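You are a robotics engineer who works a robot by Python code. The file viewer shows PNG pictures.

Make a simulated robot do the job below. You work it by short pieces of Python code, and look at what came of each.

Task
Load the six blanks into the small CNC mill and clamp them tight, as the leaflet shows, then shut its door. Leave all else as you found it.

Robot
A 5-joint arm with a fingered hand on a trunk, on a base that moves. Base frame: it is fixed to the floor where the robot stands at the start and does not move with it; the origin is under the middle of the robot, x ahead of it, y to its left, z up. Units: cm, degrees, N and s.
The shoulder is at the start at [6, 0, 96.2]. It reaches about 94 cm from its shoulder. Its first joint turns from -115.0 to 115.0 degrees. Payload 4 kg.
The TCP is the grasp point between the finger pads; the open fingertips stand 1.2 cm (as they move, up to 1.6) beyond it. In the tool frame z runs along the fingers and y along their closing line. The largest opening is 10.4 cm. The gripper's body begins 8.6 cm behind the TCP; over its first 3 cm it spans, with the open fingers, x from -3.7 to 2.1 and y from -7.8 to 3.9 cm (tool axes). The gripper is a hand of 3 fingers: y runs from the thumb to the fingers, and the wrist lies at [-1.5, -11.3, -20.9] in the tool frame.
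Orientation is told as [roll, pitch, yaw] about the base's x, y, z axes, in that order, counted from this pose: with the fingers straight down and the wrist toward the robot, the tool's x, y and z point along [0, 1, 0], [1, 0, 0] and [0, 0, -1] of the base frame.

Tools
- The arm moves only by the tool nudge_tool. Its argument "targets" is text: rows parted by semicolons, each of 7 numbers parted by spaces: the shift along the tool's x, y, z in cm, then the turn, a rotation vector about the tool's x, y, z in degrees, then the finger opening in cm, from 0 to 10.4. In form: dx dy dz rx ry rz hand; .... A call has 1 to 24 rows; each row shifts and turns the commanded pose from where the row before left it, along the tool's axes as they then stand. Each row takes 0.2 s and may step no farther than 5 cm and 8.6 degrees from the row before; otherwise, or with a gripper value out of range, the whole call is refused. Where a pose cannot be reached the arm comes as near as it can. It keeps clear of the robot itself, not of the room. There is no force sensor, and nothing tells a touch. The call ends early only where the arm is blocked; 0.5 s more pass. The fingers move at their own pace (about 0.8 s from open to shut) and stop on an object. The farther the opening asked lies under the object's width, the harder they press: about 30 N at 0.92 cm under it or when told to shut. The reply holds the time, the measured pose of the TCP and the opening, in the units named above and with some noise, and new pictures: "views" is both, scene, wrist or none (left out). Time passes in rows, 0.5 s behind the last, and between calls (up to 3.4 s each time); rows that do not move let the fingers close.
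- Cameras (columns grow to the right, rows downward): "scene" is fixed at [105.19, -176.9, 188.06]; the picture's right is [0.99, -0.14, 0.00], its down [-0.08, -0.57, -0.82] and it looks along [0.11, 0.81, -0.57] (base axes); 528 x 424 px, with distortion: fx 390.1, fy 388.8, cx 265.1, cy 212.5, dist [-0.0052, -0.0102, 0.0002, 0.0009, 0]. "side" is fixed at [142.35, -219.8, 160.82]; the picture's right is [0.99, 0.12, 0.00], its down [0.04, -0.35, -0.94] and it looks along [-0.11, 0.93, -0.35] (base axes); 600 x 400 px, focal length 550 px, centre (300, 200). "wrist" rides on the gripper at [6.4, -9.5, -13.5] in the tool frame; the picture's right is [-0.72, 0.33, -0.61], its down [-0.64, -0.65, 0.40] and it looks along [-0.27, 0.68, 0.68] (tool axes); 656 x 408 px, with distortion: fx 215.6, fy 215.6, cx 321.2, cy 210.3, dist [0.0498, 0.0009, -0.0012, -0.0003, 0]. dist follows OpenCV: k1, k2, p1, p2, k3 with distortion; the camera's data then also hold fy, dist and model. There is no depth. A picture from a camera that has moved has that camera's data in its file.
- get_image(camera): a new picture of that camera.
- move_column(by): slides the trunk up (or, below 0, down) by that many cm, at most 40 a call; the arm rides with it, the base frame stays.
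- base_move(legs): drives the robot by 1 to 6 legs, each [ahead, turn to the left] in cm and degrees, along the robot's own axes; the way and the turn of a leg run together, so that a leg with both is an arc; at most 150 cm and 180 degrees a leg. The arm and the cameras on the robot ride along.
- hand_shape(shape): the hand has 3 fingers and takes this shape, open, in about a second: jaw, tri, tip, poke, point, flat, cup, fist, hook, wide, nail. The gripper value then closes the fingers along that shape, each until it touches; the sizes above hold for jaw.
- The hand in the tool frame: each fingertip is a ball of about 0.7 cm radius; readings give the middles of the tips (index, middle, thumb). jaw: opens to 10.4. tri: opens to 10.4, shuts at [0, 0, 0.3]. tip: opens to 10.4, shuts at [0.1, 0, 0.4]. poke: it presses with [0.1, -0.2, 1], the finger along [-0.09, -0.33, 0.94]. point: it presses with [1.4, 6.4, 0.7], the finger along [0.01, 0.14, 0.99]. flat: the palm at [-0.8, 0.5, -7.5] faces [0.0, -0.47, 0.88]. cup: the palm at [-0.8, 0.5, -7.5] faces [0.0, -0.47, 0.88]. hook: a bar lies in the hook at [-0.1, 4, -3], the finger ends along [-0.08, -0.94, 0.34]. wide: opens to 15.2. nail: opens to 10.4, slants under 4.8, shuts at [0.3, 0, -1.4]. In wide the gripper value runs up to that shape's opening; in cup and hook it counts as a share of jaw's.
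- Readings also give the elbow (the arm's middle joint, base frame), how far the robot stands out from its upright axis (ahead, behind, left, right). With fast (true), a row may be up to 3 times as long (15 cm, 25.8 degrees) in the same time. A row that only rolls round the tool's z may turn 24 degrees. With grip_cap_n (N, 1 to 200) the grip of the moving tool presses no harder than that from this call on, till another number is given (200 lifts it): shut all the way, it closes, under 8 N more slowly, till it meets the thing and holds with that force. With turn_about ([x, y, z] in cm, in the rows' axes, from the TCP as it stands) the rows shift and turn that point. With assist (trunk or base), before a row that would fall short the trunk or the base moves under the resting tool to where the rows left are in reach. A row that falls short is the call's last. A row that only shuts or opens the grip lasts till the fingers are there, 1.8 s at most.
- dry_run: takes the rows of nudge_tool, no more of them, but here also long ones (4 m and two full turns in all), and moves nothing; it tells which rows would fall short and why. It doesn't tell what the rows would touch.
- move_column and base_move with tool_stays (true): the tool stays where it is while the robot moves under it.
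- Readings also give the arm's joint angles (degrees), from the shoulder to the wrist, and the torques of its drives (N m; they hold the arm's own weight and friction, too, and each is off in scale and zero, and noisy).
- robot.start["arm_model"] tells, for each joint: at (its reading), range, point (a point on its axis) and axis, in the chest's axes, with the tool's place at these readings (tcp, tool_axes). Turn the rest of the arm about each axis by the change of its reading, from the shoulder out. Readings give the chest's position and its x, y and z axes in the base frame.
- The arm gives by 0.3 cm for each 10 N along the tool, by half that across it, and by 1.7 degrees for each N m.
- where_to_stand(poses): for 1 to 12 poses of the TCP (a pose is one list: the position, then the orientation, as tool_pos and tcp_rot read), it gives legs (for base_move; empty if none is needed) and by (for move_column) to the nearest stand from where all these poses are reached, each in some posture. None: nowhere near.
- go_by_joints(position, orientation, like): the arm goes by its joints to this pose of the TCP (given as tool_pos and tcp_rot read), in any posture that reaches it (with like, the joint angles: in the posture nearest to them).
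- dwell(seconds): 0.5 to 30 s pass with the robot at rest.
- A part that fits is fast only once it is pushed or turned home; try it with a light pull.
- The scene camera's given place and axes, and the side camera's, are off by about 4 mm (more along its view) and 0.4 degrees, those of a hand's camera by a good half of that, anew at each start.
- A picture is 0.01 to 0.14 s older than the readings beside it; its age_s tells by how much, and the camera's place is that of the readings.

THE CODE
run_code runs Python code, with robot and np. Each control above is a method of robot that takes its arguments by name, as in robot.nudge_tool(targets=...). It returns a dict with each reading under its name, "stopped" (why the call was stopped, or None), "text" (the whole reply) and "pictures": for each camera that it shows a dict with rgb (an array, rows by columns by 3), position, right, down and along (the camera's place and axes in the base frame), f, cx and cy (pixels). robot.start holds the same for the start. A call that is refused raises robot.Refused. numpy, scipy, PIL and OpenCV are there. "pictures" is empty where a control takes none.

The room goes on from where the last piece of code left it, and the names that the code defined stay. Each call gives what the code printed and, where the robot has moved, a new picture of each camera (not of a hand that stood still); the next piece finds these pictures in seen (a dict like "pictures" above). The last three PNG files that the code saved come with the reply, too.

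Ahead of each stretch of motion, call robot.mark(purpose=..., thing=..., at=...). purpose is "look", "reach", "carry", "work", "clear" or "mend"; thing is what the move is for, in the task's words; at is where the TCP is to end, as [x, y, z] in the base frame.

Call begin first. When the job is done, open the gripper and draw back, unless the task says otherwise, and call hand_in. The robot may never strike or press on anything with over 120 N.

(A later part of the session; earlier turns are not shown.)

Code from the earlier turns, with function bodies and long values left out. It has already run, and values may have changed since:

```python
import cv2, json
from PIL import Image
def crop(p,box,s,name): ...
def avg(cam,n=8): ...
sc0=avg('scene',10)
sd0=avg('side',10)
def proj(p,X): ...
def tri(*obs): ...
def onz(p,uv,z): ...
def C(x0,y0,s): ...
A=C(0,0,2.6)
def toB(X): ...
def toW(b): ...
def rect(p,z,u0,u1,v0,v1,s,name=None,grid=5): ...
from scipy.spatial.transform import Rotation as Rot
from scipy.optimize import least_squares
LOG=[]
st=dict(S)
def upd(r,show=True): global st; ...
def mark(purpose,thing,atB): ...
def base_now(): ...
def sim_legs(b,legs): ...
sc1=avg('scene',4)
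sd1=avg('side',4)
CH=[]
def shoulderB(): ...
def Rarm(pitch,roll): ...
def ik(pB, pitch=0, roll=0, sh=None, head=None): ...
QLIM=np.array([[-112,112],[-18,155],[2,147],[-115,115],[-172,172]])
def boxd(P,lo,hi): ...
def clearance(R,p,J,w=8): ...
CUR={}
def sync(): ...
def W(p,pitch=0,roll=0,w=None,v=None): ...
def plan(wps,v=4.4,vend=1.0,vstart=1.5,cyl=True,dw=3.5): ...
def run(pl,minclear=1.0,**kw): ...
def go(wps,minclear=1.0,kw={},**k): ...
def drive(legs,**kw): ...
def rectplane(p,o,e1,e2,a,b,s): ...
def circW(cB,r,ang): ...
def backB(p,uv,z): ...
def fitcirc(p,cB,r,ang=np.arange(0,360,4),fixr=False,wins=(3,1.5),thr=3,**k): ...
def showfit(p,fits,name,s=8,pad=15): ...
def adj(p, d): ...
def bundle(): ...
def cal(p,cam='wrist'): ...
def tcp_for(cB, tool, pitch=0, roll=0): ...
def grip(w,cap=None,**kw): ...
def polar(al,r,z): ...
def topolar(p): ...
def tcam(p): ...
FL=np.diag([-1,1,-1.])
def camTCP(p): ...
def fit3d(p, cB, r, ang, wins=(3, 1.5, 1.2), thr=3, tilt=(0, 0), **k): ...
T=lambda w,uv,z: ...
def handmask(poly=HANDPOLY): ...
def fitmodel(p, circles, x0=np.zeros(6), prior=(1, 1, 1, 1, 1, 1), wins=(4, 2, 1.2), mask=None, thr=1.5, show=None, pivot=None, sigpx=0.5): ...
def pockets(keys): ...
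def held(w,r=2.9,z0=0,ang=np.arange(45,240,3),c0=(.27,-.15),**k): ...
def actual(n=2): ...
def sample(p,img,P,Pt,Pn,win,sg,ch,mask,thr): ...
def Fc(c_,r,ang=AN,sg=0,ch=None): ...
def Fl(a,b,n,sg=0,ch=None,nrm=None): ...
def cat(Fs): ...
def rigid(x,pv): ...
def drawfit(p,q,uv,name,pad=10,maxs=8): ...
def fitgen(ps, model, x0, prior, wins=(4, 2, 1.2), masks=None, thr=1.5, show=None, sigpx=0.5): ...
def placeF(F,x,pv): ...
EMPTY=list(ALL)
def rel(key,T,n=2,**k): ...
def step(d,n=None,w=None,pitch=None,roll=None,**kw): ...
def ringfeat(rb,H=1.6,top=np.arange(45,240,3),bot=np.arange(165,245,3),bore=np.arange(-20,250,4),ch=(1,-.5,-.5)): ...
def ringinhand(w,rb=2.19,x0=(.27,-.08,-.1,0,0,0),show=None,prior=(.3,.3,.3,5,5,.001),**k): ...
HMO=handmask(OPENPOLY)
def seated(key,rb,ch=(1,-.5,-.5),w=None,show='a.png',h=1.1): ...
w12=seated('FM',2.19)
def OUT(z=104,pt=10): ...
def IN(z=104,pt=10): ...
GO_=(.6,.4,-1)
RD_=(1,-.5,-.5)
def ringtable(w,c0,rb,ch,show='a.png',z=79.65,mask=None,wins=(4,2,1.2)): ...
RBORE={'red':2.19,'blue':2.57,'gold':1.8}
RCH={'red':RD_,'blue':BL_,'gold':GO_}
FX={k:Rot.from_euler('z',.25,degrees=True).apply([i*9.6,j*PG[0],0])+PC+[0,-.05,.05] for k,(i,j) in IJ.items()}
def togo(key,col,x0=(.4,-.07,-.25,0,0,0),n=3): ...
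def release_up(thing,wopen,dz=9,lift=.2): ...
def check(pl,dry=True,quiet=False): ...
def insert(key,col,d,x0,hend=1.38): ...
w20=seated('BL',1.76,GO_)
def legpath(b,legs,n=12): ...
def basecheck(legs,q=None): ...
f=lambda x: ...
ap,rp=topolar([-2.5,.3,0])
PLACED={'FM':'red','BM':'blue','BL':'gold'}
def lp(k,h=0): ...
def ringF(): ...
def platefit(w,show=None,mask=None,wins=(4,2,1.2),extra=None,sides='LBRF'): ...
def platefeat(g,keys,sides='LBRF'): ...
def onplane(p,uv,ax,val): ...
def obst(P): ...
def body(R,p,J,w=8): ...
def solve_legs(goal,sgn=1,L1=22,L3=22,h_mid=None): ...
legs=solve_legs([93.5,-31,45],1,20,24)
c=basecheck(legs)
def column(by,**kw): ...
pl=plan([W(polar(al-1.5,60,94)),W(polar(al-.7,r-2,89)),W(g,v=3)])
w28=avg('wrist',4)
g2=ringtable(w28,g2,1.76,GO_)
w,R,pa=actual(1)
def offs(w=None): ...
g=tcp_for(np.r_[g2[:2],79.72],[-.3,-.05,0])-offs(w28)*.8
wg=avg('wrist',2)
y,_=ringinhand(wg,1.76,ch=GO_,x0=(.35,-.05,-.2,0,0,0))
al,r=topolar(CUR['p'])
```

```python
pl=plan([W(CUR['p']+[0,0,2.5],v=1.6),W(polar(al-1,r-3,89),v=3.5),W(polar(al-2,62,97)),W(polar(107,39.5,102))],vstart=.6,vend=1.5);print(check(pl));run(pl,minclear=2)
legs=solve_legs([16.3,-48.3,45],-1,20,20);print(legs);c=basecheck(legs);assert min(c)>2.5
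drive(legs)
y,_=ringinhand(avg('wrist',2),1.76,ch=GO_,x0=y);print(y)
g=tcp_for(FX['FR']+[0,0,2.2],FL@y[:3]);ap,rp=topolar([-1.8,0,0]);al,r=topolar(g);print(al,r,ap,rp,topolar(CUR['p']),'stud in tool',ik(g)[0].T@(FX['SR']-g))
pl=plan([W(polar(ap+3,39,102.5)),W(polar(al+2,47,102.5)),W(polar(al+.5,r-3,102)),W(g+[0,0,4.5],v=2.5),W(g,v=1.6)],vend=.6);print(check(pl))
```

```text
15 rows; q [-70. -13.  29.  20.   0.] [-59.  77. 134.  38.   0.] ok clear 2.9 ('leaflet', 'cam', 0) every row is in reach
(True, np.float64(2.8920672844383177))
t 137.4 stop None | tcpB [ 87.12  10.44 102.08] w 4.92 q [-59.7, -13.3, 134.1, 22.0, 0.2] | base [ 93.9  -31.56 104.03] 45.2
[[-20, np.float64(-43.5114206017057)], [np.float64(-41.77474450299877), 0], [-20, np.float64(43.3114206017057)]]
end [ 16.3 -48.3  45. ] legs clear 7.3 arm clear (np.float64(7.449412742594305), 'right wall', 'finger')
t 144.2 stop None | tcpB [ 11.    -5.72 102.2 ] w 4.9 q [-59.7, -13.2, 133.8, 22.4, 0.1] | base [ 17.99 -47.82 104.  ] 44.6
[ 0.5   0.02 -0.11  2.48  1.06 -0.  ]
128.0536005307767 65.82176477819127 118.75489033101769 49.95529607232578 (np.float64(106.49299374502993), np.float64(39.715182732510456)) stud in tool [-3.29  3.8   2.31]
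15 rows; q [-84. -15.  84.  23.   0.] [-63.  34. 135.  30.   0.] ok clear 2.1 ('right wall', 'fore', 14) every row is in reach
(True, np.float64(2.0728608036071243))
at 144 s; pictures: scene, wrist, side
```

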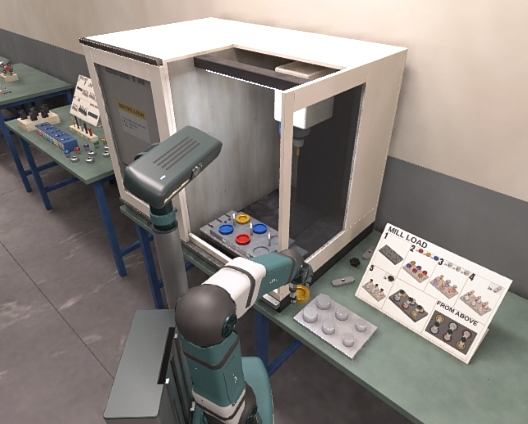

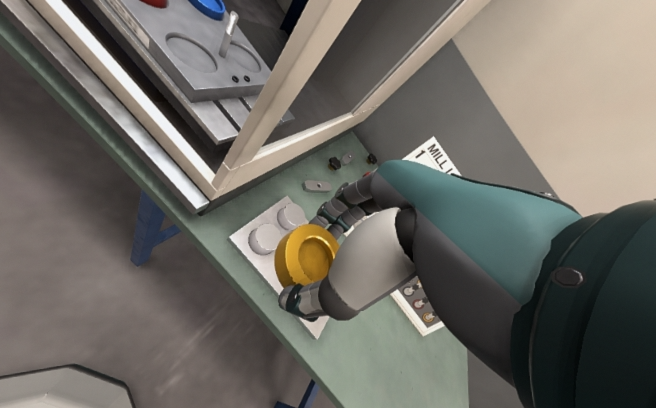

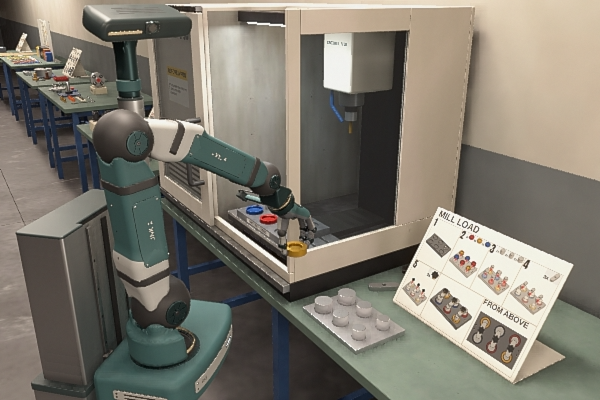

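```python
run(pl,minclear=1.8)
d,h,w29=togo('FR','gold',x0=y)
if np.hypot(*d[:2])<.5: w29=insert('FR','gold',d,y,hend=1.38)
```

```text
t 147.6 stop None | tcpB [-18.55   7.88  94.77] w 4.87 q [-82.3, 33.4, 86.7, 22.8, 0.1] | base [ 18.   -47.81 104.  ] 44.6
FR foot to go (tool) [-0.38 -0.02  0.86] ring [ 0.42 -0.04 -0.01  2.03  0.92] (134, 0.28) plate (466, 0.19) TCP above plate 2.47 torq [0.17, -23.36]
t 148.3 stop None | tcpB [-18.17   8.24  94.06] w 4.87 q [-81.9, 34.1, 86.7, 22.4, 0.2] | base [ 18.   -47.81 104.  ] 44.6
FR foot to go (tool) [ 0.   -0.11  0.23] ring [ 0.42 -0.03 -0.03  1.86  1.07] (134, 0.21) plate (473, 0.15) TCP above plate 1.86 torq [-0.02, -23.34]
t 149.0 stop None | tcpB [-18.14   8.31  93.8 ] w 4.87 q [-81.9, 34.2, 87.2, 21.7, 0.2] | base [ 18.   -47.81 104.  ] 44.6
FR foot to go (tool) [ 0.09 -0.02 -0.14] ring [ 0.42 -0.04 -0.02  1.73  1.12] (134, 0.22) plate (464, 0.19) TCP above plate 1.48 torq [-0.1, -22.85]
at 149 s; pictures: scene, wrist, side, b.png
```

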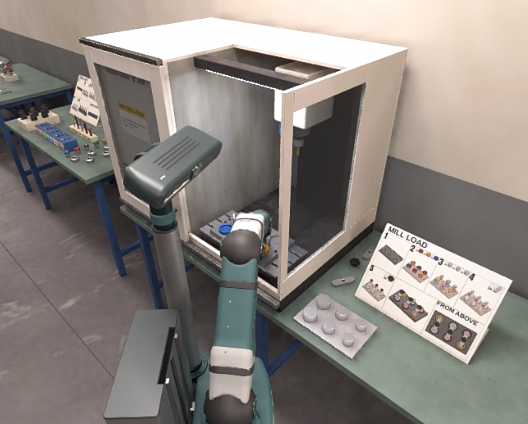

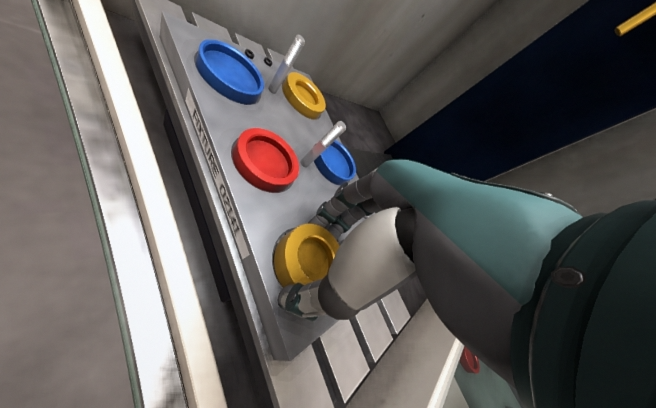

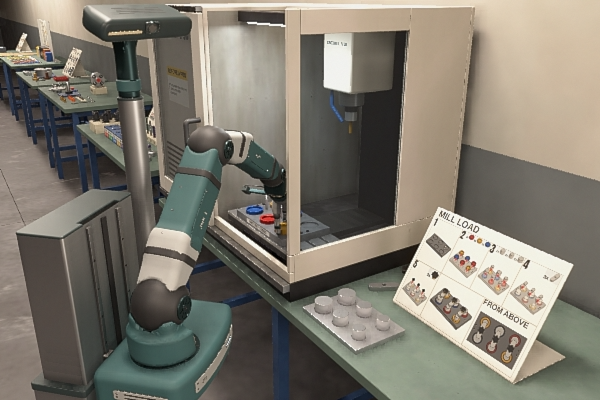

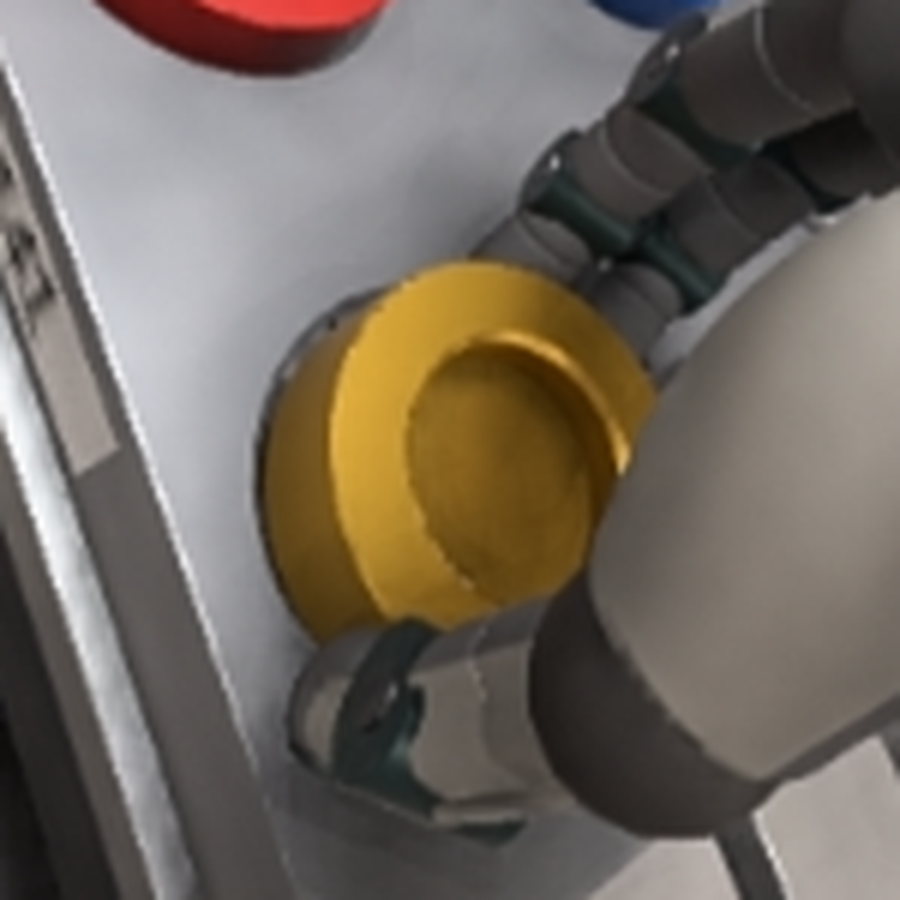

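```python
step(CUR['R']@[.06,0,.1],1)
release_up('gold ring',6.6)
EMPTY.remove('FR')
w30=seated('FR',1.76,GO_);PLACED['FR']='gold'
ps,pd=cal(sc0,'scene'),cal(sd0,'side')
for k,(u,v) in {'col FR':((80,790),(125,790)),'col FL':((120,705),(188,722))}.items(): print(k,tri((ps,A(*u)),(pd,A(*v))))
L=LOG[1];Rc1=np.array(L['chest axes']).T;pc1=np.array(L['chest position']);c_=C(90,40,3);d_=C(40,0,4)
for k,(u,v) in {'plat FL':(c_(385,875),d_(600,1050)),'head':(c_(120,215),None)}.items():
    if v: X,e=tri((cal(sc1,'scene'),u),(cal(sd1,'side'),v));print(k,Rc1.T@(X-pc1),e)
print('plat side view',[Rc1.T@(onz(cal(sd1,'side'),uv,112-10.5)-pc1) for uv in ((192,264),(88,315),(35,292))])
red2=np.array([16.65,53.0,79.65])
def best_pitch(roll): 
    ps_=np.arange(-30,110,.1);return ps_[np.argmin([Rarm(p_,roll)[2,2] for p_ in ps_])]
for roll in (171,-171): print(roll,best_pitch(roll),Rarm(best_pitch(roll),roll).round(3).tolist())
res=[]
for roll in (171,-171):
  pt=best_pitch(roll)
  for su in range(18,42,2):
    for sv in range(-10,10,2):
      for sz in (104,108,112,116,120,124):
        sh=np.array([su,sv,sz],float);R,q,J=ik(red2,pt,roll,sh,90)
        if (q>=QLIM[:,0]+1).all() and (q<=QLIM[:,1]-1).all() and q[2]>15: res.append((round(clearance(R,red2,J,7.6)[0],1),clearance(R,red2,J,7.6)[1:],roll,su,sv,sz,q.round()))
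for sv in range(-10,10,2):
    r_=[a for a in res if a[4]==sv]
    if r_: print(max(r_,key=lambda a:a[0]))
```

```text
t 149.4 stop None | tcpB [-18.24   8.13  93.75] w 4.88 q [-82.0, 34.3, 87.1, 21.6, 0.3] | base [ 18.   -47.81 104.  ] 44.6
t 151.7 stop None | tcpB [-18.13   8.14 102.57] w 6.67 q [-81.9, 28.8, 80.8, 33.5, 0.2] | base [ 18.   -47.81 104.  ] 44.6
FR plate [ 0.07 -0.07  0.05  0.1   0.01  0.36] (530, 0.2) ring top off centre [ 0.05 -0.11  1.46] tilt [-4.64 -1.79] (157, 0.34)
col FR (array([ -2.03, -14.27,  27.08]), np.float64(1.2778395014631494))
col FL (array([-2.32, 10.46, 27.73]), np.float64(0.35326283107930617))
plat FL [ 12.39  18.83 -10.73] 0.3490568203559069
plat side view [array([ 13.87,  18.75, -10.57]), array([ 14.7 ,  -8.9 , -10.57]), array([ -2.32, -10.91, -10.56])]
171 73.70000000000147 [[0.125, -0.992, -0.001], [-0.988, -0.125, 0.094], [-0.093, -0.011, -0.996]]
-171 73.70000000000147 [[-0.125, -0.992, -0.001], [-0.988, 0.125, -0.094], [0.093, -0.011, -0.996]]
(np.float64(-1.3), ('leaflet', 'fore'), 171, 18, -4, 112, array([ -2.,  84.,  29., 103., 171.]))
(np.float64(1.6), ('wall', 'fore'), 171, 24, -2, 116, array([ -9.,  84.,  36.,  96., 171.]))
(np.float64(2.1), ('wall', 'fore'), 171, 32, 0, 116, array([-17.,  83.,  38.,  95., 171.]))
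(np.float64(2.4), ('wall', 'fore'), -171, 34, 2, 112, array([ -21.,   75.,   49.,   93., -171.]))
(np.float64(3.0), ('wall', 'fore'), -171, 38, 4, 112, array([ -26.,   74.,   51.,   92., -171.]))
(np.float64(3.3), ('wall', 'fore'), -171, 40, 6, 108, array([ -29.,   67.,   58.,   92., -171.]))
(np.float64(3.4), ('wall', 'cam'), -171, 40, 8, 104, array([ -30.,   59.,   66.,   91., -171.]))
at 152 s; pictures: scene, wrist, side, a.png
```

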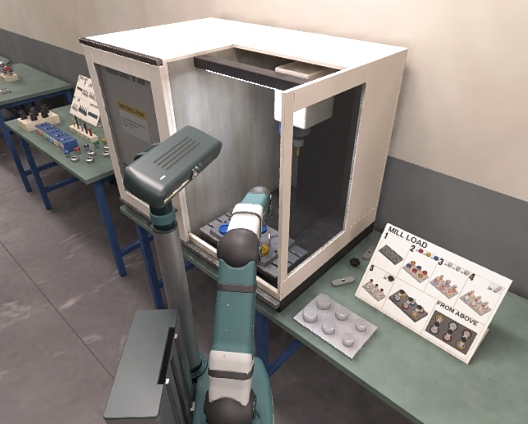

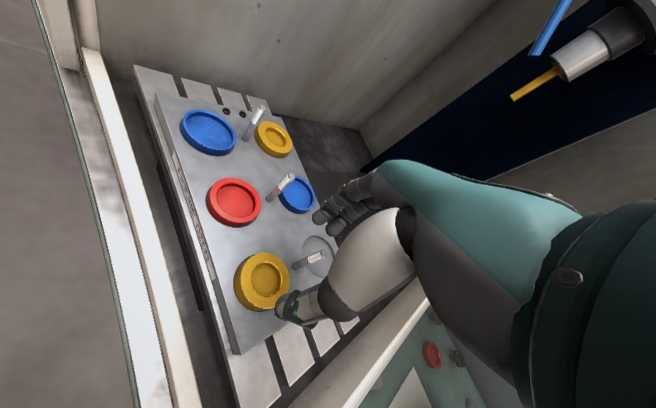

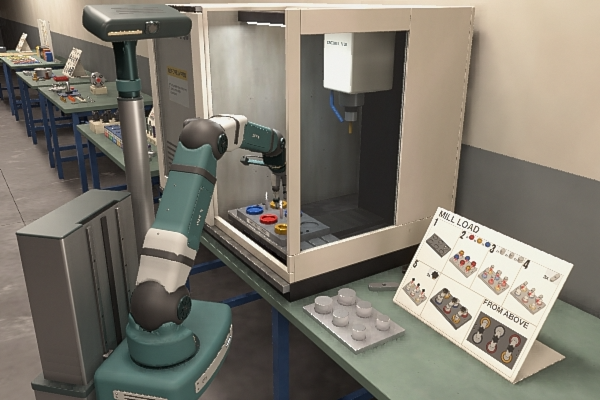

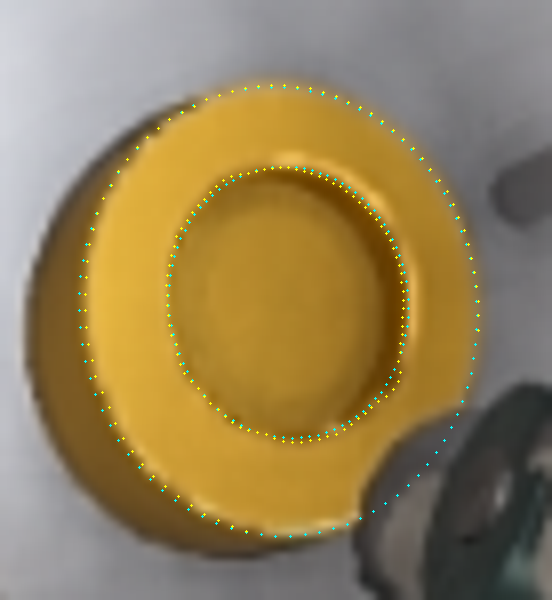

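```python
print(st['fingertips'])
prel=CUR['p']-[0,0,8.9];yv=CUR['R'][:,1]
mark('mend','gold ring',prel+.8*yv)
go([W(prel+[0,0,3]),W(prel+[0,0,.05],v=1.5)],vend=.6)
step(.8*yv,3)
w31=avg('wrist',3);print(st['joint torques'],st['fingertips'])
w31=seated('FR',1.76,GO_,w=w31,show=None);crop(w31,(230,180,380,330),6,'b.png')
```

```text
[[0.69, 4.05, 0.48], [-1.09, 3.97, 0.4], [-0.07, -4.14, 0.27]]
t 153.0 stop None | tcpB [-17.91   8.25  93.72] w 6.66 q [-81.7, 34.0, 87.6, 21.4, 0.0] | base [ 18.   -47.81 104.  ] 44.6
t 154.1 stop None | tcpB [-18.43   8.72  93.9 ] w 6.61 q [-81.9, 35.2, 85.5, 22.3, 0.1] | base [ 18.   -47.81 104.  ] 44.6
[0.03, -20.76, -0.88, -6.43, 0.05, -0.68, 0.11] [[0.69, 4.05, 0.48], [-1.07, 3.83, 0.37], [-0.07, -4.14, 0.27]]
FR plate [ 0.02 -0.1  -0.05  0.28 -0.08  0.27] (487, 0.19) ring top off centre [-0.02  0.09  0.98] tilt [-2.19  2.23] (87, 0.22)
at 154 s; pictures: scene, wrist, side, b.png
```

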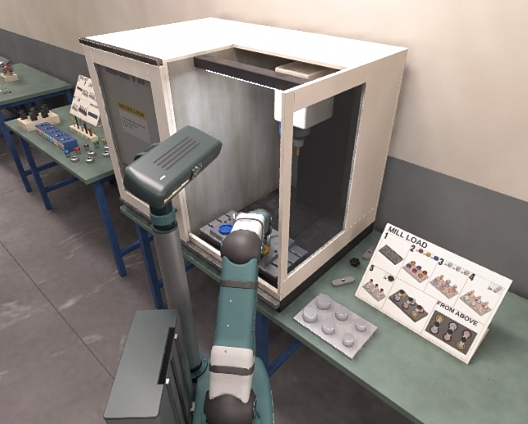

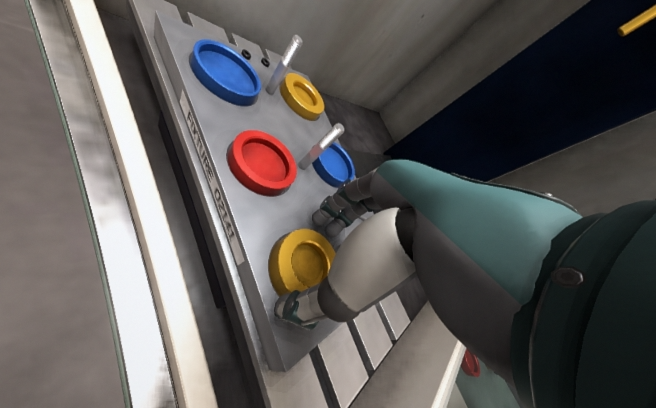

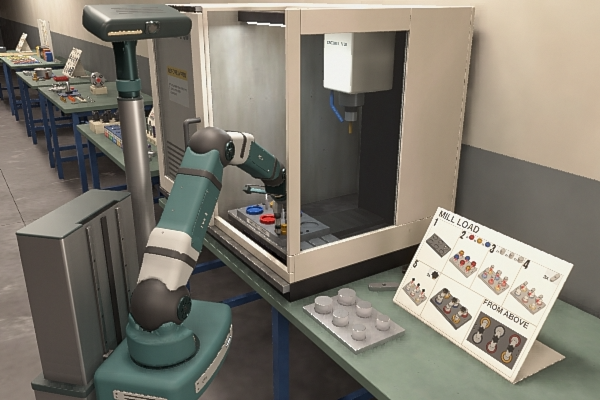

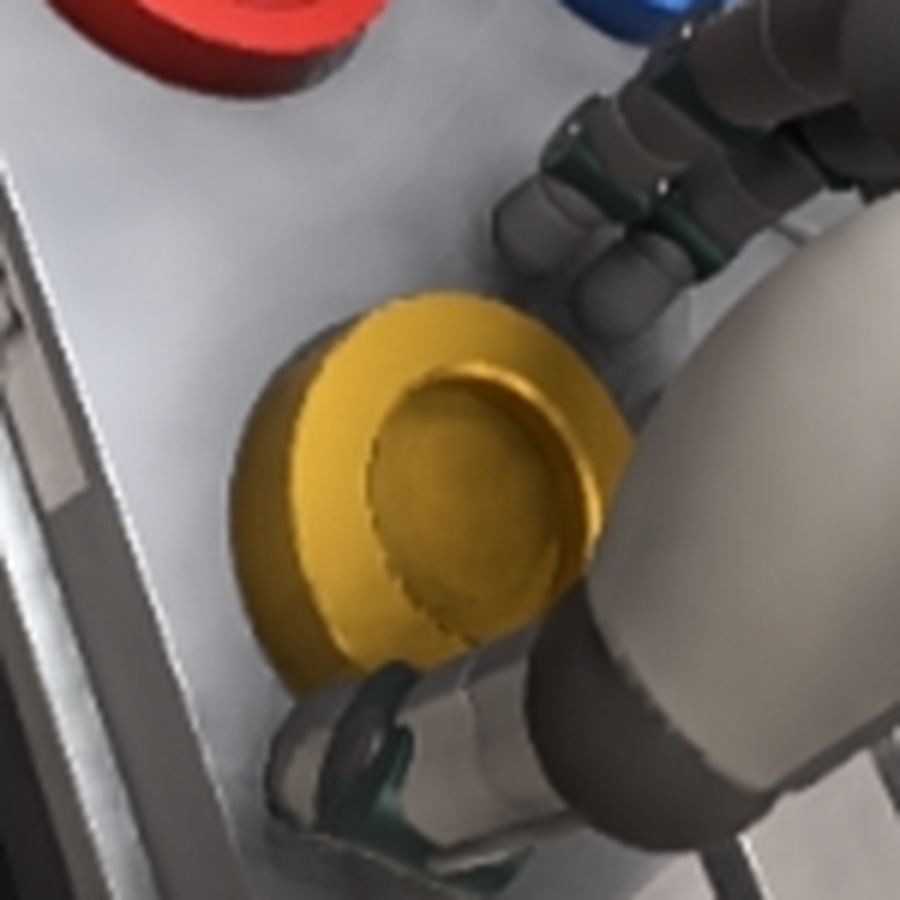

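```python
mark('clear','gold ring',prel+[0,0,9])
go([W(CUR['p']-.3*yv+[0,0,.6],v=.8),W(prel+[0,0,3],v=2),W(prel+[0,0,9])],vstart=.5,vend=1.5)
w32=seated('FR',1.76,GO_)
for k,c in PLACED.items():
    if k!='FR': seated(k,RBORE[c],RCH[c],w=w32,show=None)
```

```text
t 155.6 stop None | tcpB [-18.01   7.98 102.63] w 6.68 q [-81.9, 28.7, 81.0, 33.3, 0.1] | base [ 18.   -47.81 104.  ] 44.6
FR plate [ 0.03 -0.1  -0.    0.03 -0.2   0.37] (600, 0.21) ring top off centre [ 0.02 -0.11  1.41] tilt [-1.57 -0.53] (143, 0.28)
FM plate [ 0.03 -0.1  -0.    0.03 -0.2   0.37] (600, 0.21) ring top off centre [ 0.   -0.05  1.08] tilt [1.39 0.45] (153, 0.2)
BM plate [ 0.03 -0.1  -0.    0.03 -0.2   0.37] (600, 0.21) ring top off centre [ 0.03 -0.02  1.07] tilt [-2.32  0.22] (94, 0.16)
BL plate [ 0.03 -0.1  -0.    0.03 -0.2   0.37] (600, 0.21) ring top off centre [-0.05  0.02  1.11] tilt [0.41 0.15] (180, 0.2)
FL plate [ 0.03 -0.1  -0.    0.03 -0.2   0.37] (600, 0.21) ring top off centre [-0.03  0.01  1.1 ] tilt [0.77 0.4 ] (154, 0.2)
at 156 s; pictures: scene, wrist, side, a.png
```

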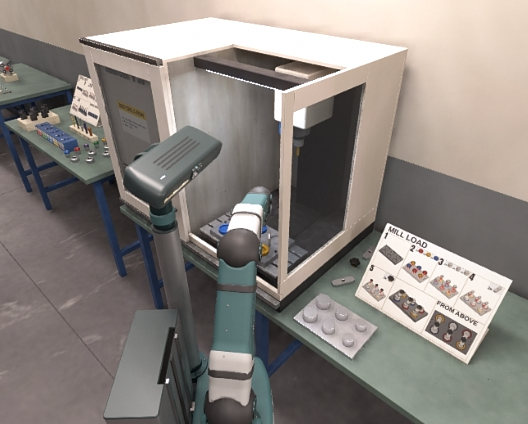

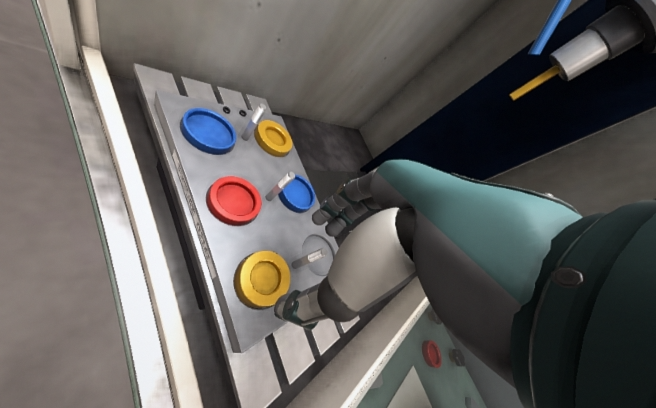

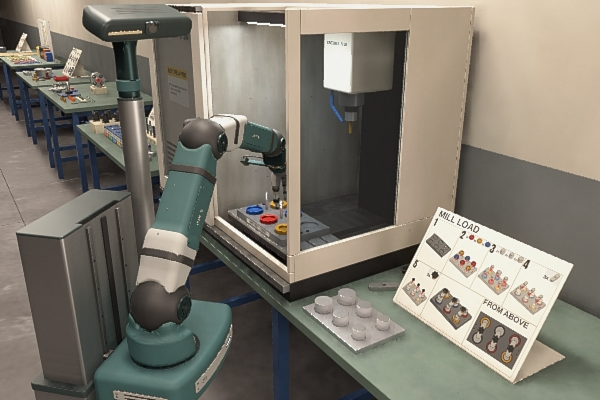

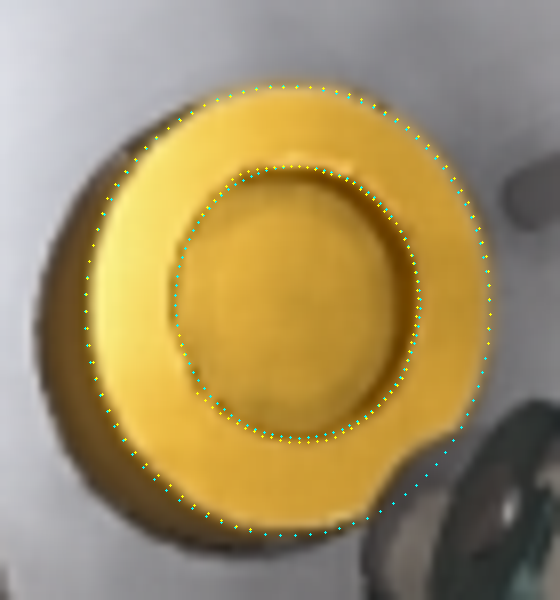

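```python
def rectplate(w,key,h,half=4.2,s=60,mask=HMO):
    P,x,e=platefit(w,mask=mask);Rr=Rot.from_rotvec(x[3:],degrees=True).as_matrix()
    im=rectplane(cal(w),P[key]+h*Rr[:,2],Rr[:,0],Rr[:,1],(-half,half),(-half,half),s).copy();c0=int(half*s)
    for a in np.radians(np.arange(0,360,6)): cv2.circle(im,(int(c0+2.9*s*np.cos(a)),int(c0+2.9*s*np.sin(a))),1,(0,255,255),-1)
    return im
pl_=dict(PLACED);PLACED.pop('FR')
ims=[rectplate(w30,'FR',1.1,s=48),rectplate(w32,'FR',1.1,s=48),rectplate(w31,'FR',1.1,s=48)]
PLACED={'FM':'red'};EMPTY=['FL','FR','BL','BM','BR'];ims.append(rectplate(w12,'FM',1.1,s=48))
PLACED={'FM':'red','BM':'blue','BL':'gold'};EMPTY=['FL','FR','BR'];ims.append(rectplate(w20,'BL',1.1,s=48))
PLACED=pl_;EMPTY=['BR'];ims.append(rectplate(w32,'FM',1.1,s=48))
Image.fromarray(np.vstack([np.hstack(ims[:3]),np.hstack(ims[3:])])).save('a.png')
sd10=avg('side',8);crop(sd10,(235,190,315,245),14,'b.png')
```

```text
at 156 s; pictures: a.png, b.png
```

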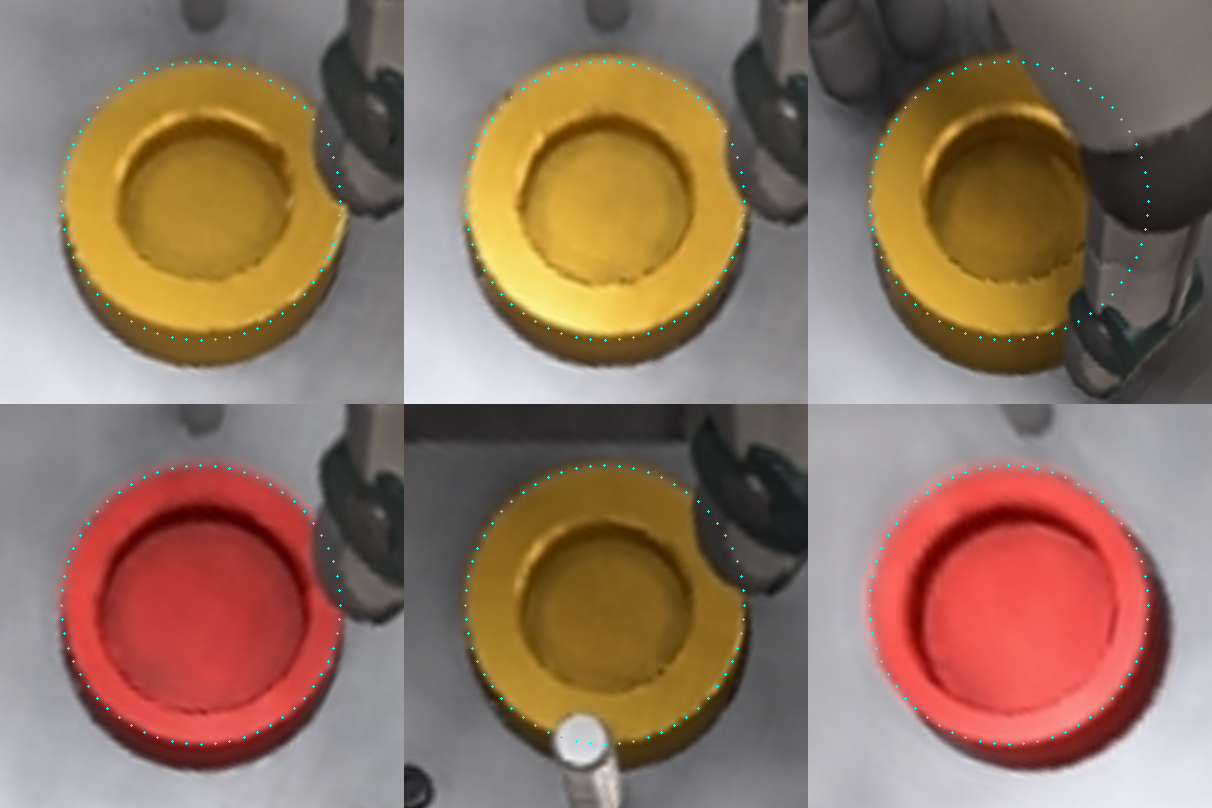

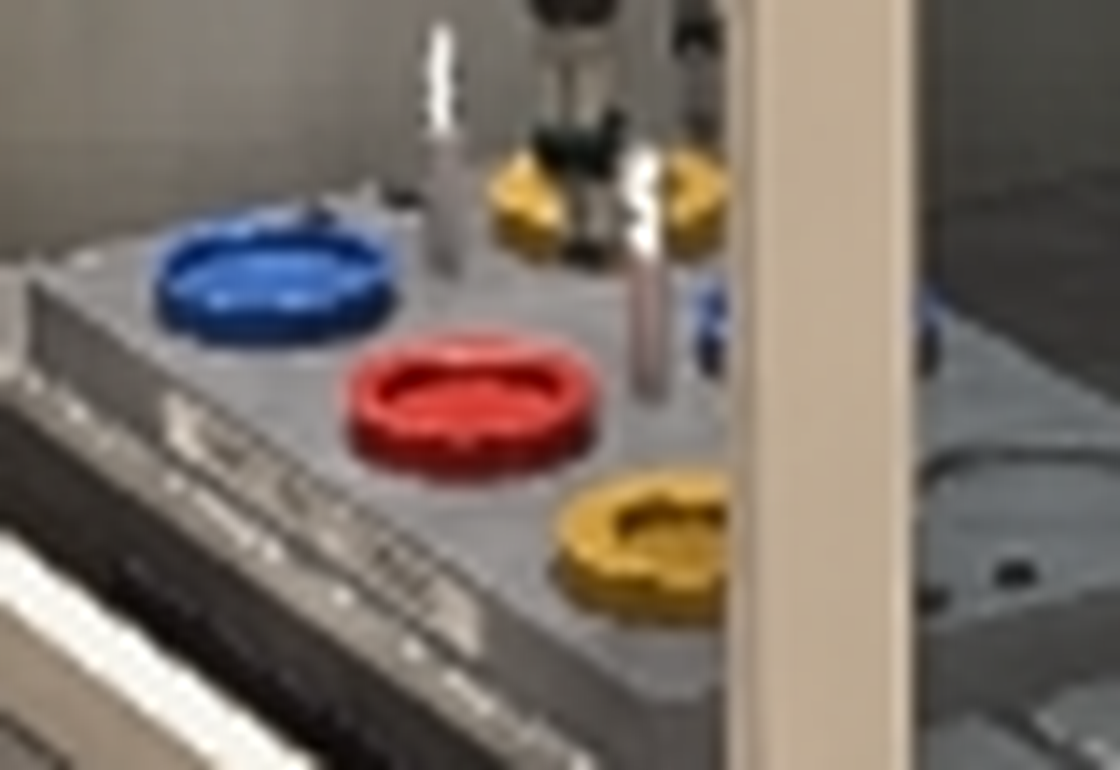

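```python
def modelover(p,box,s,name):
    R,q,J=ik(CUR['p'],CUR['pitch'],CUR['roll']);im=np.array(Image.fromarray(p['rgb']).crop(box).resize((int((box[2]-box[0])*s),int((box[3]-box[1])*s)),Image.LANCZOS))
    for c_,r_,nm in body(R,CUR['p'],J,st['width'])[::1]:
        X=toW(c_);uv=proj(p,X)[0];cv2.circle(im,tuple(((uv+.5-box[:2])*s).round().astype(int).tolist()),int(r_*p['f']/((X-p['position'])@p['along'])*s),(255,255,0),1)
    Image.fromarray(im).save(name)
sc10=avg('scene',3)
modelover(cal(sc10,'scene'),(190,170,310,330),7,'a.png');modelover(cal(sd10,'side'),(160,100,320,220),7,'b.png');crop(sc10,(190,170,310,330),7,'c.png')
```

```text
at 156 s; pictures: a.png, b.png, c.png
```

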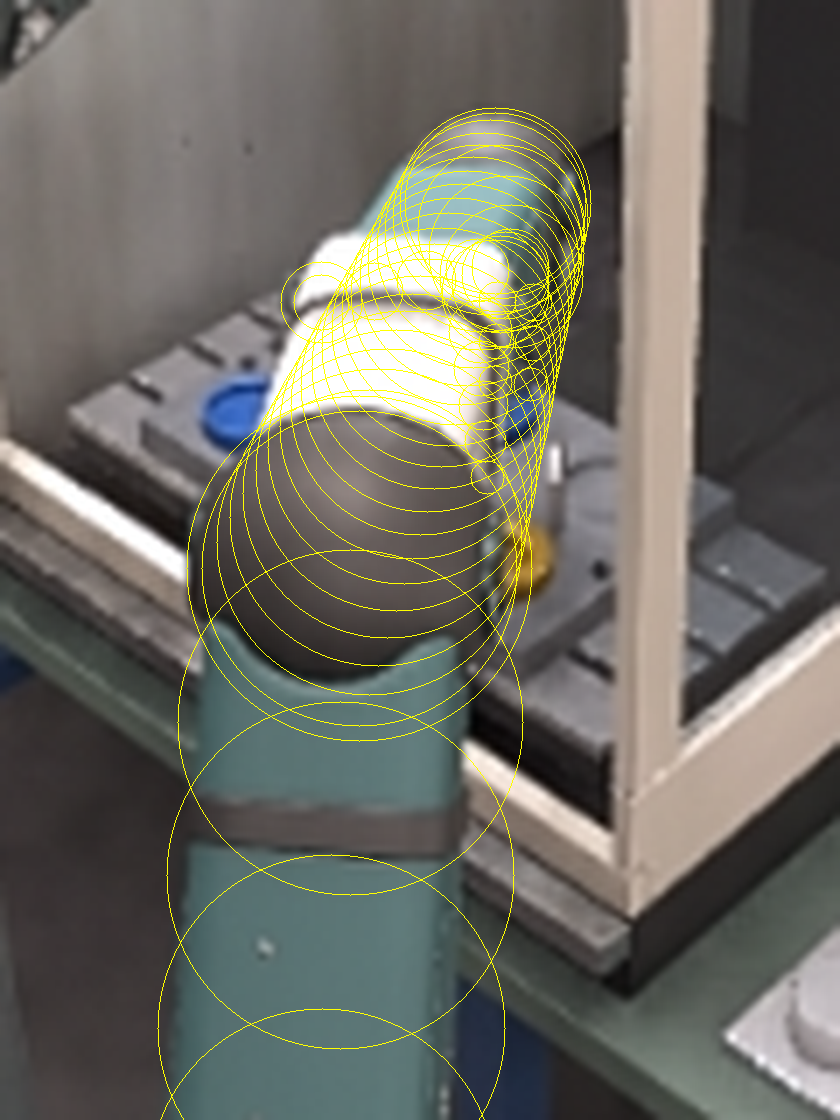

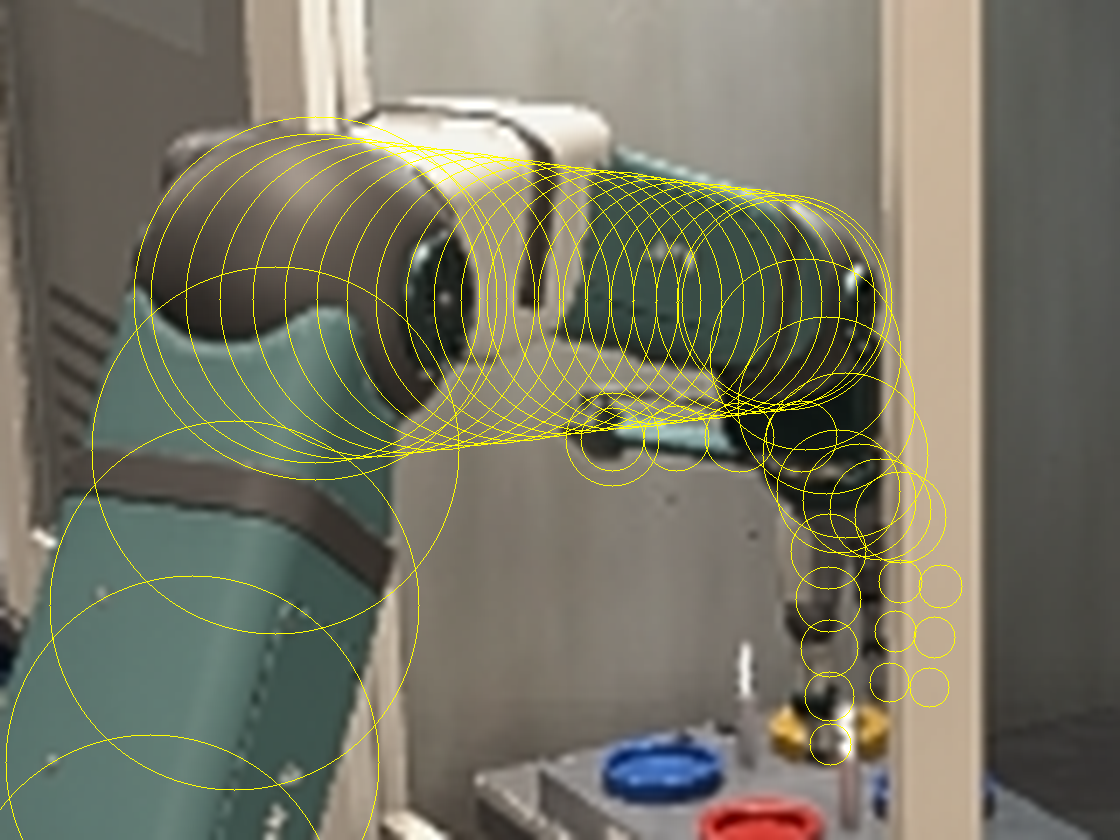

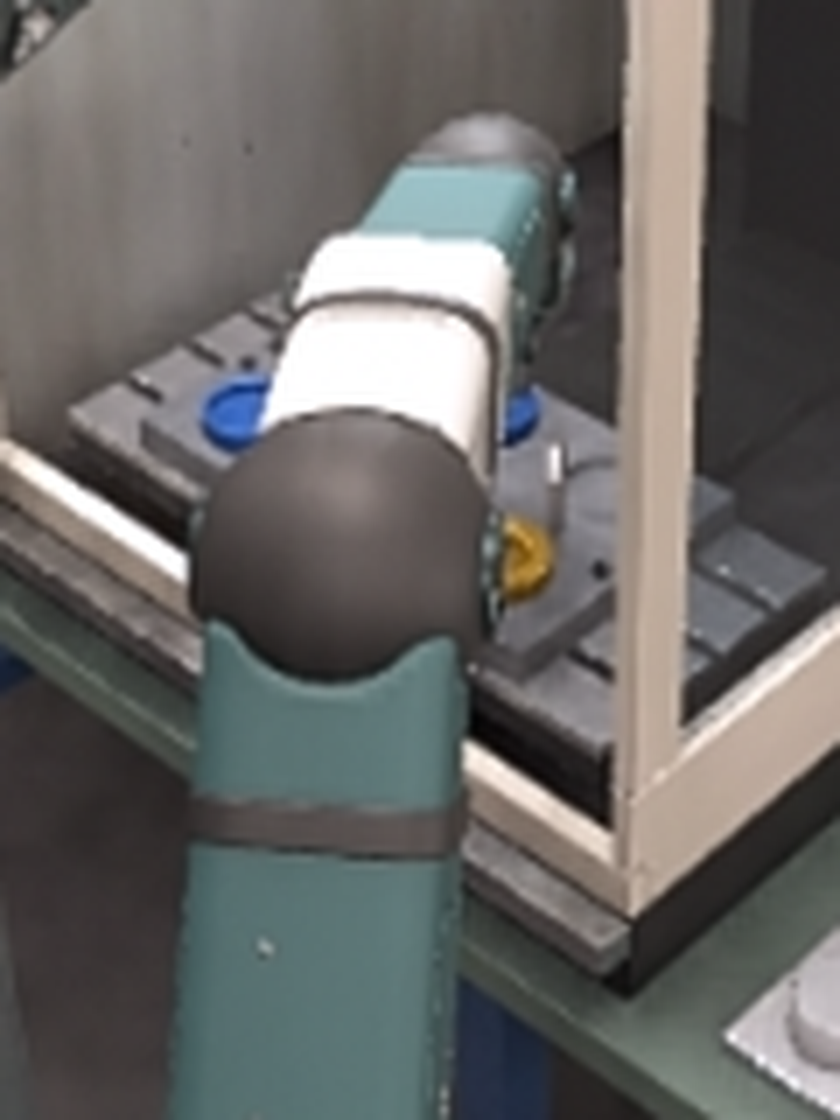

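```python
def body(R,p,J,w=8):
    S_=[];seg=lambda a,b,ra,rb,n,nm:[S_.append((a+(b-a)*t,ra+(rb-ra)*t,nm)) for t in np.linspace(0,1,n)]
    d=J[2]-J[1];e=J[2]-J[0];lat=np.array([-e[1],e[0],0]);lat/=np.linalg.norm(lat);up=np.cross(d,lat);up/=np.linalg.norm(up);K=J[1]+.35*d+2.6*up
    seg(J[0],J[1],5.2,5,8,'upper');seg(J[1],K,5,4.3,6,'fore');seg(K,J[2],4.3,3.9,14,'fore');T=lambda x:p+R@np.array(x,float)
    seg(J[2],T([-1.5,-5.5,-13.1]),3.9,3.4,4,'wrist');seg(T([-.5,-4,-11]),T([-.4,3,-7.8]),2.6,2,4,'palm');S_.append((T([6.9,-10.4,-14.4]),1.9,'cam'));seg(T([6.7,-10.2,-14.2]),T([0,-6.5,-14]),1.3,1.5,4,'cam')
    seg(T([.4,-3,-8]),T([0,-w/2-.7,.4]),1.6,.9,5,'thumb')
    for x in(.6,-1.3): seg(T([x,w/2+.7,.4]),T([x,w/4+3.8,-4]),.9,1,3,'finger')
    return S_
for su,sv,sz in ((33,0,116),(33,-1,116),(33,-2,116),(35,0,114),(35,1,114),(33,0,112),(30,-2,114)):
    sh=np.array([su,sv,sz],float);o=[]
    for z in (79.7,86,95,108):
        pp=np.r_[red2[:2],z];R,q,J=ik(pp,73.7,-171,sh,90);o.append((q[1:4].round().tolist(),round(clearance(R,pp,J,7.6)[0],1),clearance(R,pp,J,7.6)[1]))
    print(su,sv,sz,o)
```

```text
33 0 116 [([86.0, 33.0, 98.0], np.float64(2.5), 'wall'), ([77.0, 42.0, 99.0], np.float64(2.5), 'wall'), ([67.0, 45.0, 104.0], np.float64(2.5), 'wall'), ([60.0, 38.0, 119.0], np.float64(2.5), 'wall')]
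33 -1 116 [([92.0, 21.0, 104.0], np.float64(0.8), 'leaflet'), ([80.0, 35.0, 102.0], np.float64(2.5), 'wall'), ([70.0, 39.0, 107.0], np.float64(2.5), 'wall'), ([64.0, 29.0, 123.0], np.float64(2.5), 'wall')]
33 -2 116 [([96.0, -9.0, 108.0], np.float64(-0.9), 'leaflet'), ([85.0, 24.0, 107.0], np.float64(2.5), 'wall'), ([74.0, 32.0, 111.0], np.float64(2.5), 'wall'), ([73.0, -9.0, 131.0], np.float64(2.5), 'wall')]
35 0 114 [([85.0, 31.0, 100.0], np.float64(2.3), 'leaflet'), ([76.0, 39.0, 102.0], np.float64(2.7), 'wall'), ([67.0, 41.0, 108.0], np.float64(2.7), 'wall'), ([63.0, 28.0, 125.0], np.float64(2.7), 'wall')]
35 1 114 [([82.0, 39.0, 96.0], np.float64(2.8), 'wall'), ([73.0, 45.0, 98.0], np.float64(2.8), 'wall'), ([64.0, 47.0, 105.0], np.float64(2.8), 'wall'), ([59.0, 37.0, 121.0], np.float64(2.8), 'wall')]
33 0 112 [([80.0, 39.0, 98.0], np.float64(2.5), 'wall'), ([72.0, 44.0, 101.0], np.float64(2.5), 'wall'), ([64.0, 45.0, 108.0], np.float64(2.5), 'wall'), ([61.0, 30.0, 126.0], np.float64(2.5), 'wall')]
30 -2 114 [([88.0, 25.0, 103.0], np.float64(1.0), 'leaflet'), ([78.0, 35.0, 103.0], np.float64(2.2), 'wall'), ([69.0, 38.0, 110.0], np.float64(2.2), 'wall'), ([67.0, 20.0, 129.0], np.float64(2.2), 'wall')]
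at 156 s; pictures: none, as the robot has not moved
```

```python
mark('reach','red ring',red2+[0,0,6])
column(12)
pl=plan([W(polar(129,48,115),w=7.6),W(polar(119,39.5,115.5),pitch=3),W(polar(100,38,116),pitch=10,roll=-25),W(polar(80,38,116),pitch=28,roll=-100),W(polar(63,38,116),pitch=45,roll=-171)],vend=1.5,v=4.8);print(check(pl))
run(pl,minclear=2)
b=base_now();goal=np.array([34,-6.5,90])
f=lambda x:np.r_[sim_legs(b,[[x[0],x[1]],[x[2],90-b[2]-x[1]]])[:2]-goal[:2],(x[0]-x[2])*.05]
x=least_squares(f,[22,25,22]).x;legs=[[x[0],x[1]],[x[2],90-b[2]-x[1]]];print(legs,basecheck(legs))
```

```text
t 157.5 stop None | tcpB [-17.87   8.12 114.46] w 6.68 q [-81.9, 28.7, 81.2, 33.2, 0.1] | base [ 18.   -47.81 116.  ] 44.6
26 rows; q [ -83.  -13.   86.   24. -171.] [-21.  25. 130.  75.   0.] ok clear 2.5 ('right wall', 'fore', 0) every row is in reach
(True, np.float64(2.4715568090224944))
t 163.8 stop None | tcpB [ 39.45  -9.89 116.  ] w 7.69 q [-21.4, 0.0, 112.7, 75.2, -170.8] | base [ 18.   -47.81 116.  ] 44.6
end [34.  -6.5 90. ] legs clear 6.0 arm clear (np.float64(10.901483431286849), 'leaflet', 'finger')
[[np.float64(22.742040808982644), np.float64(25.716846751886973)], [np.float64(22.742040808982644), np.float64(19.683153248113026)]] (np.float64(6.030664971733192), np.float64(10.901483431286849))
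at 164 s; pictures: scene, wrist, side
```

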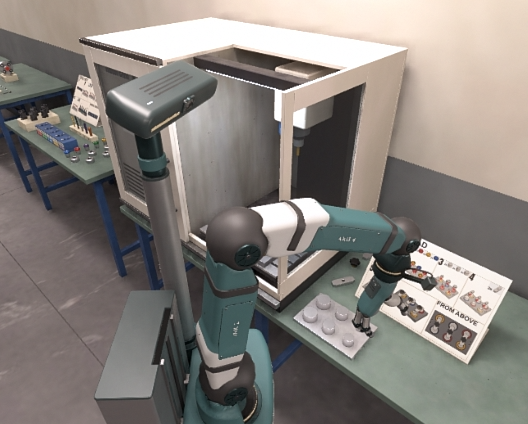

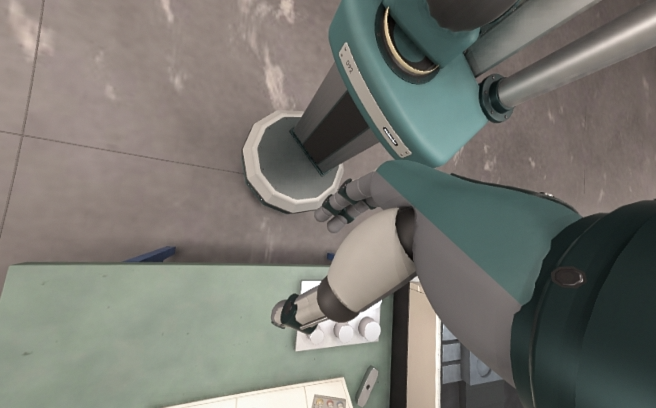

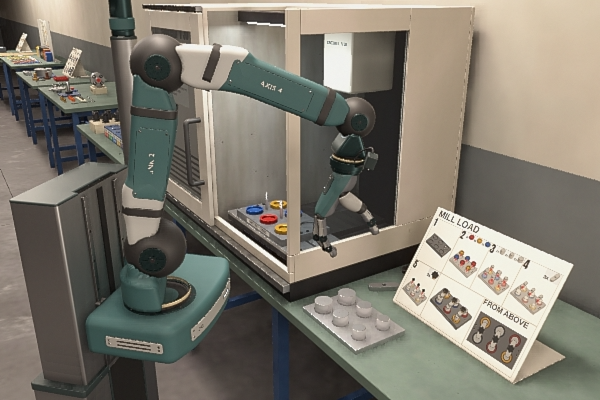

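```python
drive(legs)
print(shoulderB(),topolar(red2),CUR['pitch'],CUR['roll'])
for z in (79.7,86,95,108):
    pp=np.r_[red2[:2],z];R,q,J=ik(pp,73.7,-171);print(q.round(),clearance(R,pp,J,7.6))
w33=avg('wrist',4)
```

```text
t 167.5 stop None | tcpB [ 21.59  35.73 115.91] w 7.69 q [-21.4, 0.0, 112.6, 75.2, -171.3] | base [ 34.22  -6.24 116.09] 90.8
[ 33.93  -0.31 116.09] (np.float64(107.95998806488141), np.float64(56.04134958717898)) 44.90712615686437 -171.22397827326333
[ -20.   89.   27.  101. -171.] (np.float64(2.1087093784512767), 'leaflet', 'fore')
[ -20.   79.   38.  101. -171.] (np.float64(2.6286725205181285), 'wall', 'fore')
[ -20.   69.   42.  106. -171.] (np.float64(2.6286725205181285), 'wall', 'fore')
[ -20.   62.   33.  121. -171.] (np.float64(2.6286725205181285), 'wall', 'fore')
at 167 s; pictures: scene, wrist, side
```

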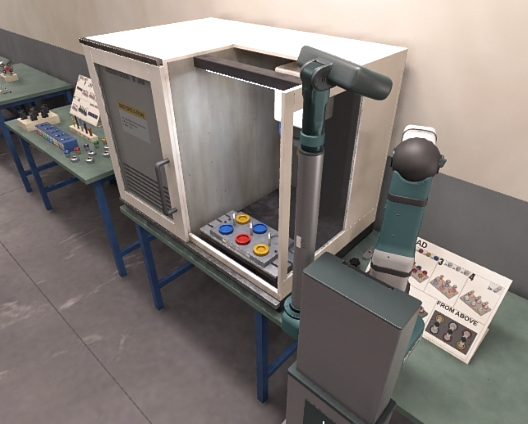

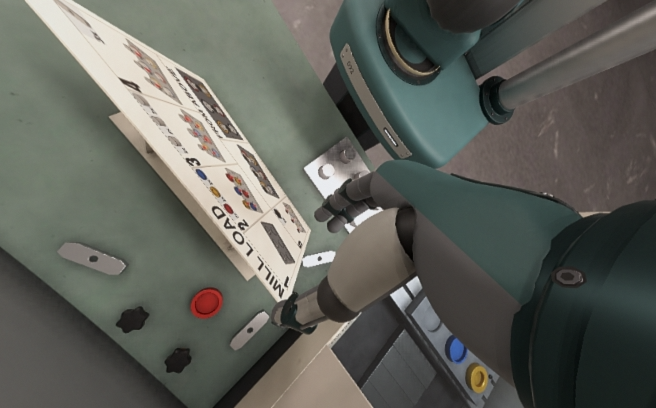

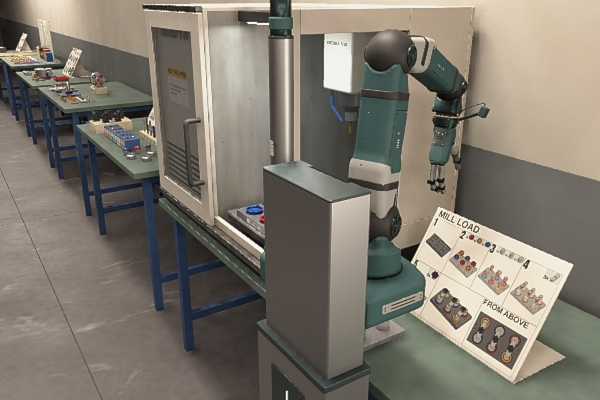

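```python
r2=ringtable(w33,red2,2.19,RD_,show=None);red2=(red2+r2)/2
Image.fromarray(rect(cal(w33),79.05,-3,45,40,70,26)).save('b.png')
PT=73.2
g=tcp_for(np.r_[red2[:2],85],[0,-.05,0],PT,-171);al,r=topolar(g);mark('reach','red ring',g)
pl=plan([W(polar(al,r-3,112),55,-171),W(polar(al,r,103),66,-171),W(polar(al,r,93),PT,-171),W(g,PT,-171,v=3)]);print(check(pl));run(pl,minclear=2)
w34=avg('wrist',4);r2=ringtable(w34,red2,2.19,RD_);print(offs(w34),st['joint torques'])
```

```text
ring [16.69 53.11 79.69] (180, 0.1)
13 rows; q [ -21.    4.   38.   76. -171.] [ -19.   79.  109.  104. -171.] ok clear 2.8 ('wall', 'fore', 9) every row is in reach
(True, np.float64(2.792084037286108))
t 170.5 stop None | tcpB [16.49 53.08 85.05] w 7.69 q [-19.5, 79.2, 37.8, 99.1, -170.9] | base [ 34.22  -6.24 116.09] 90.8
ring [16.66 52.91 79.67] (114, 0.21)
[-0.24  0.07  0.09] [-0.1, -28.66, -0.89, -6.04, 0.05, 0.54, 0.08]
at 170 s; pictures: scene, wrist, side, b.png, a.png
```

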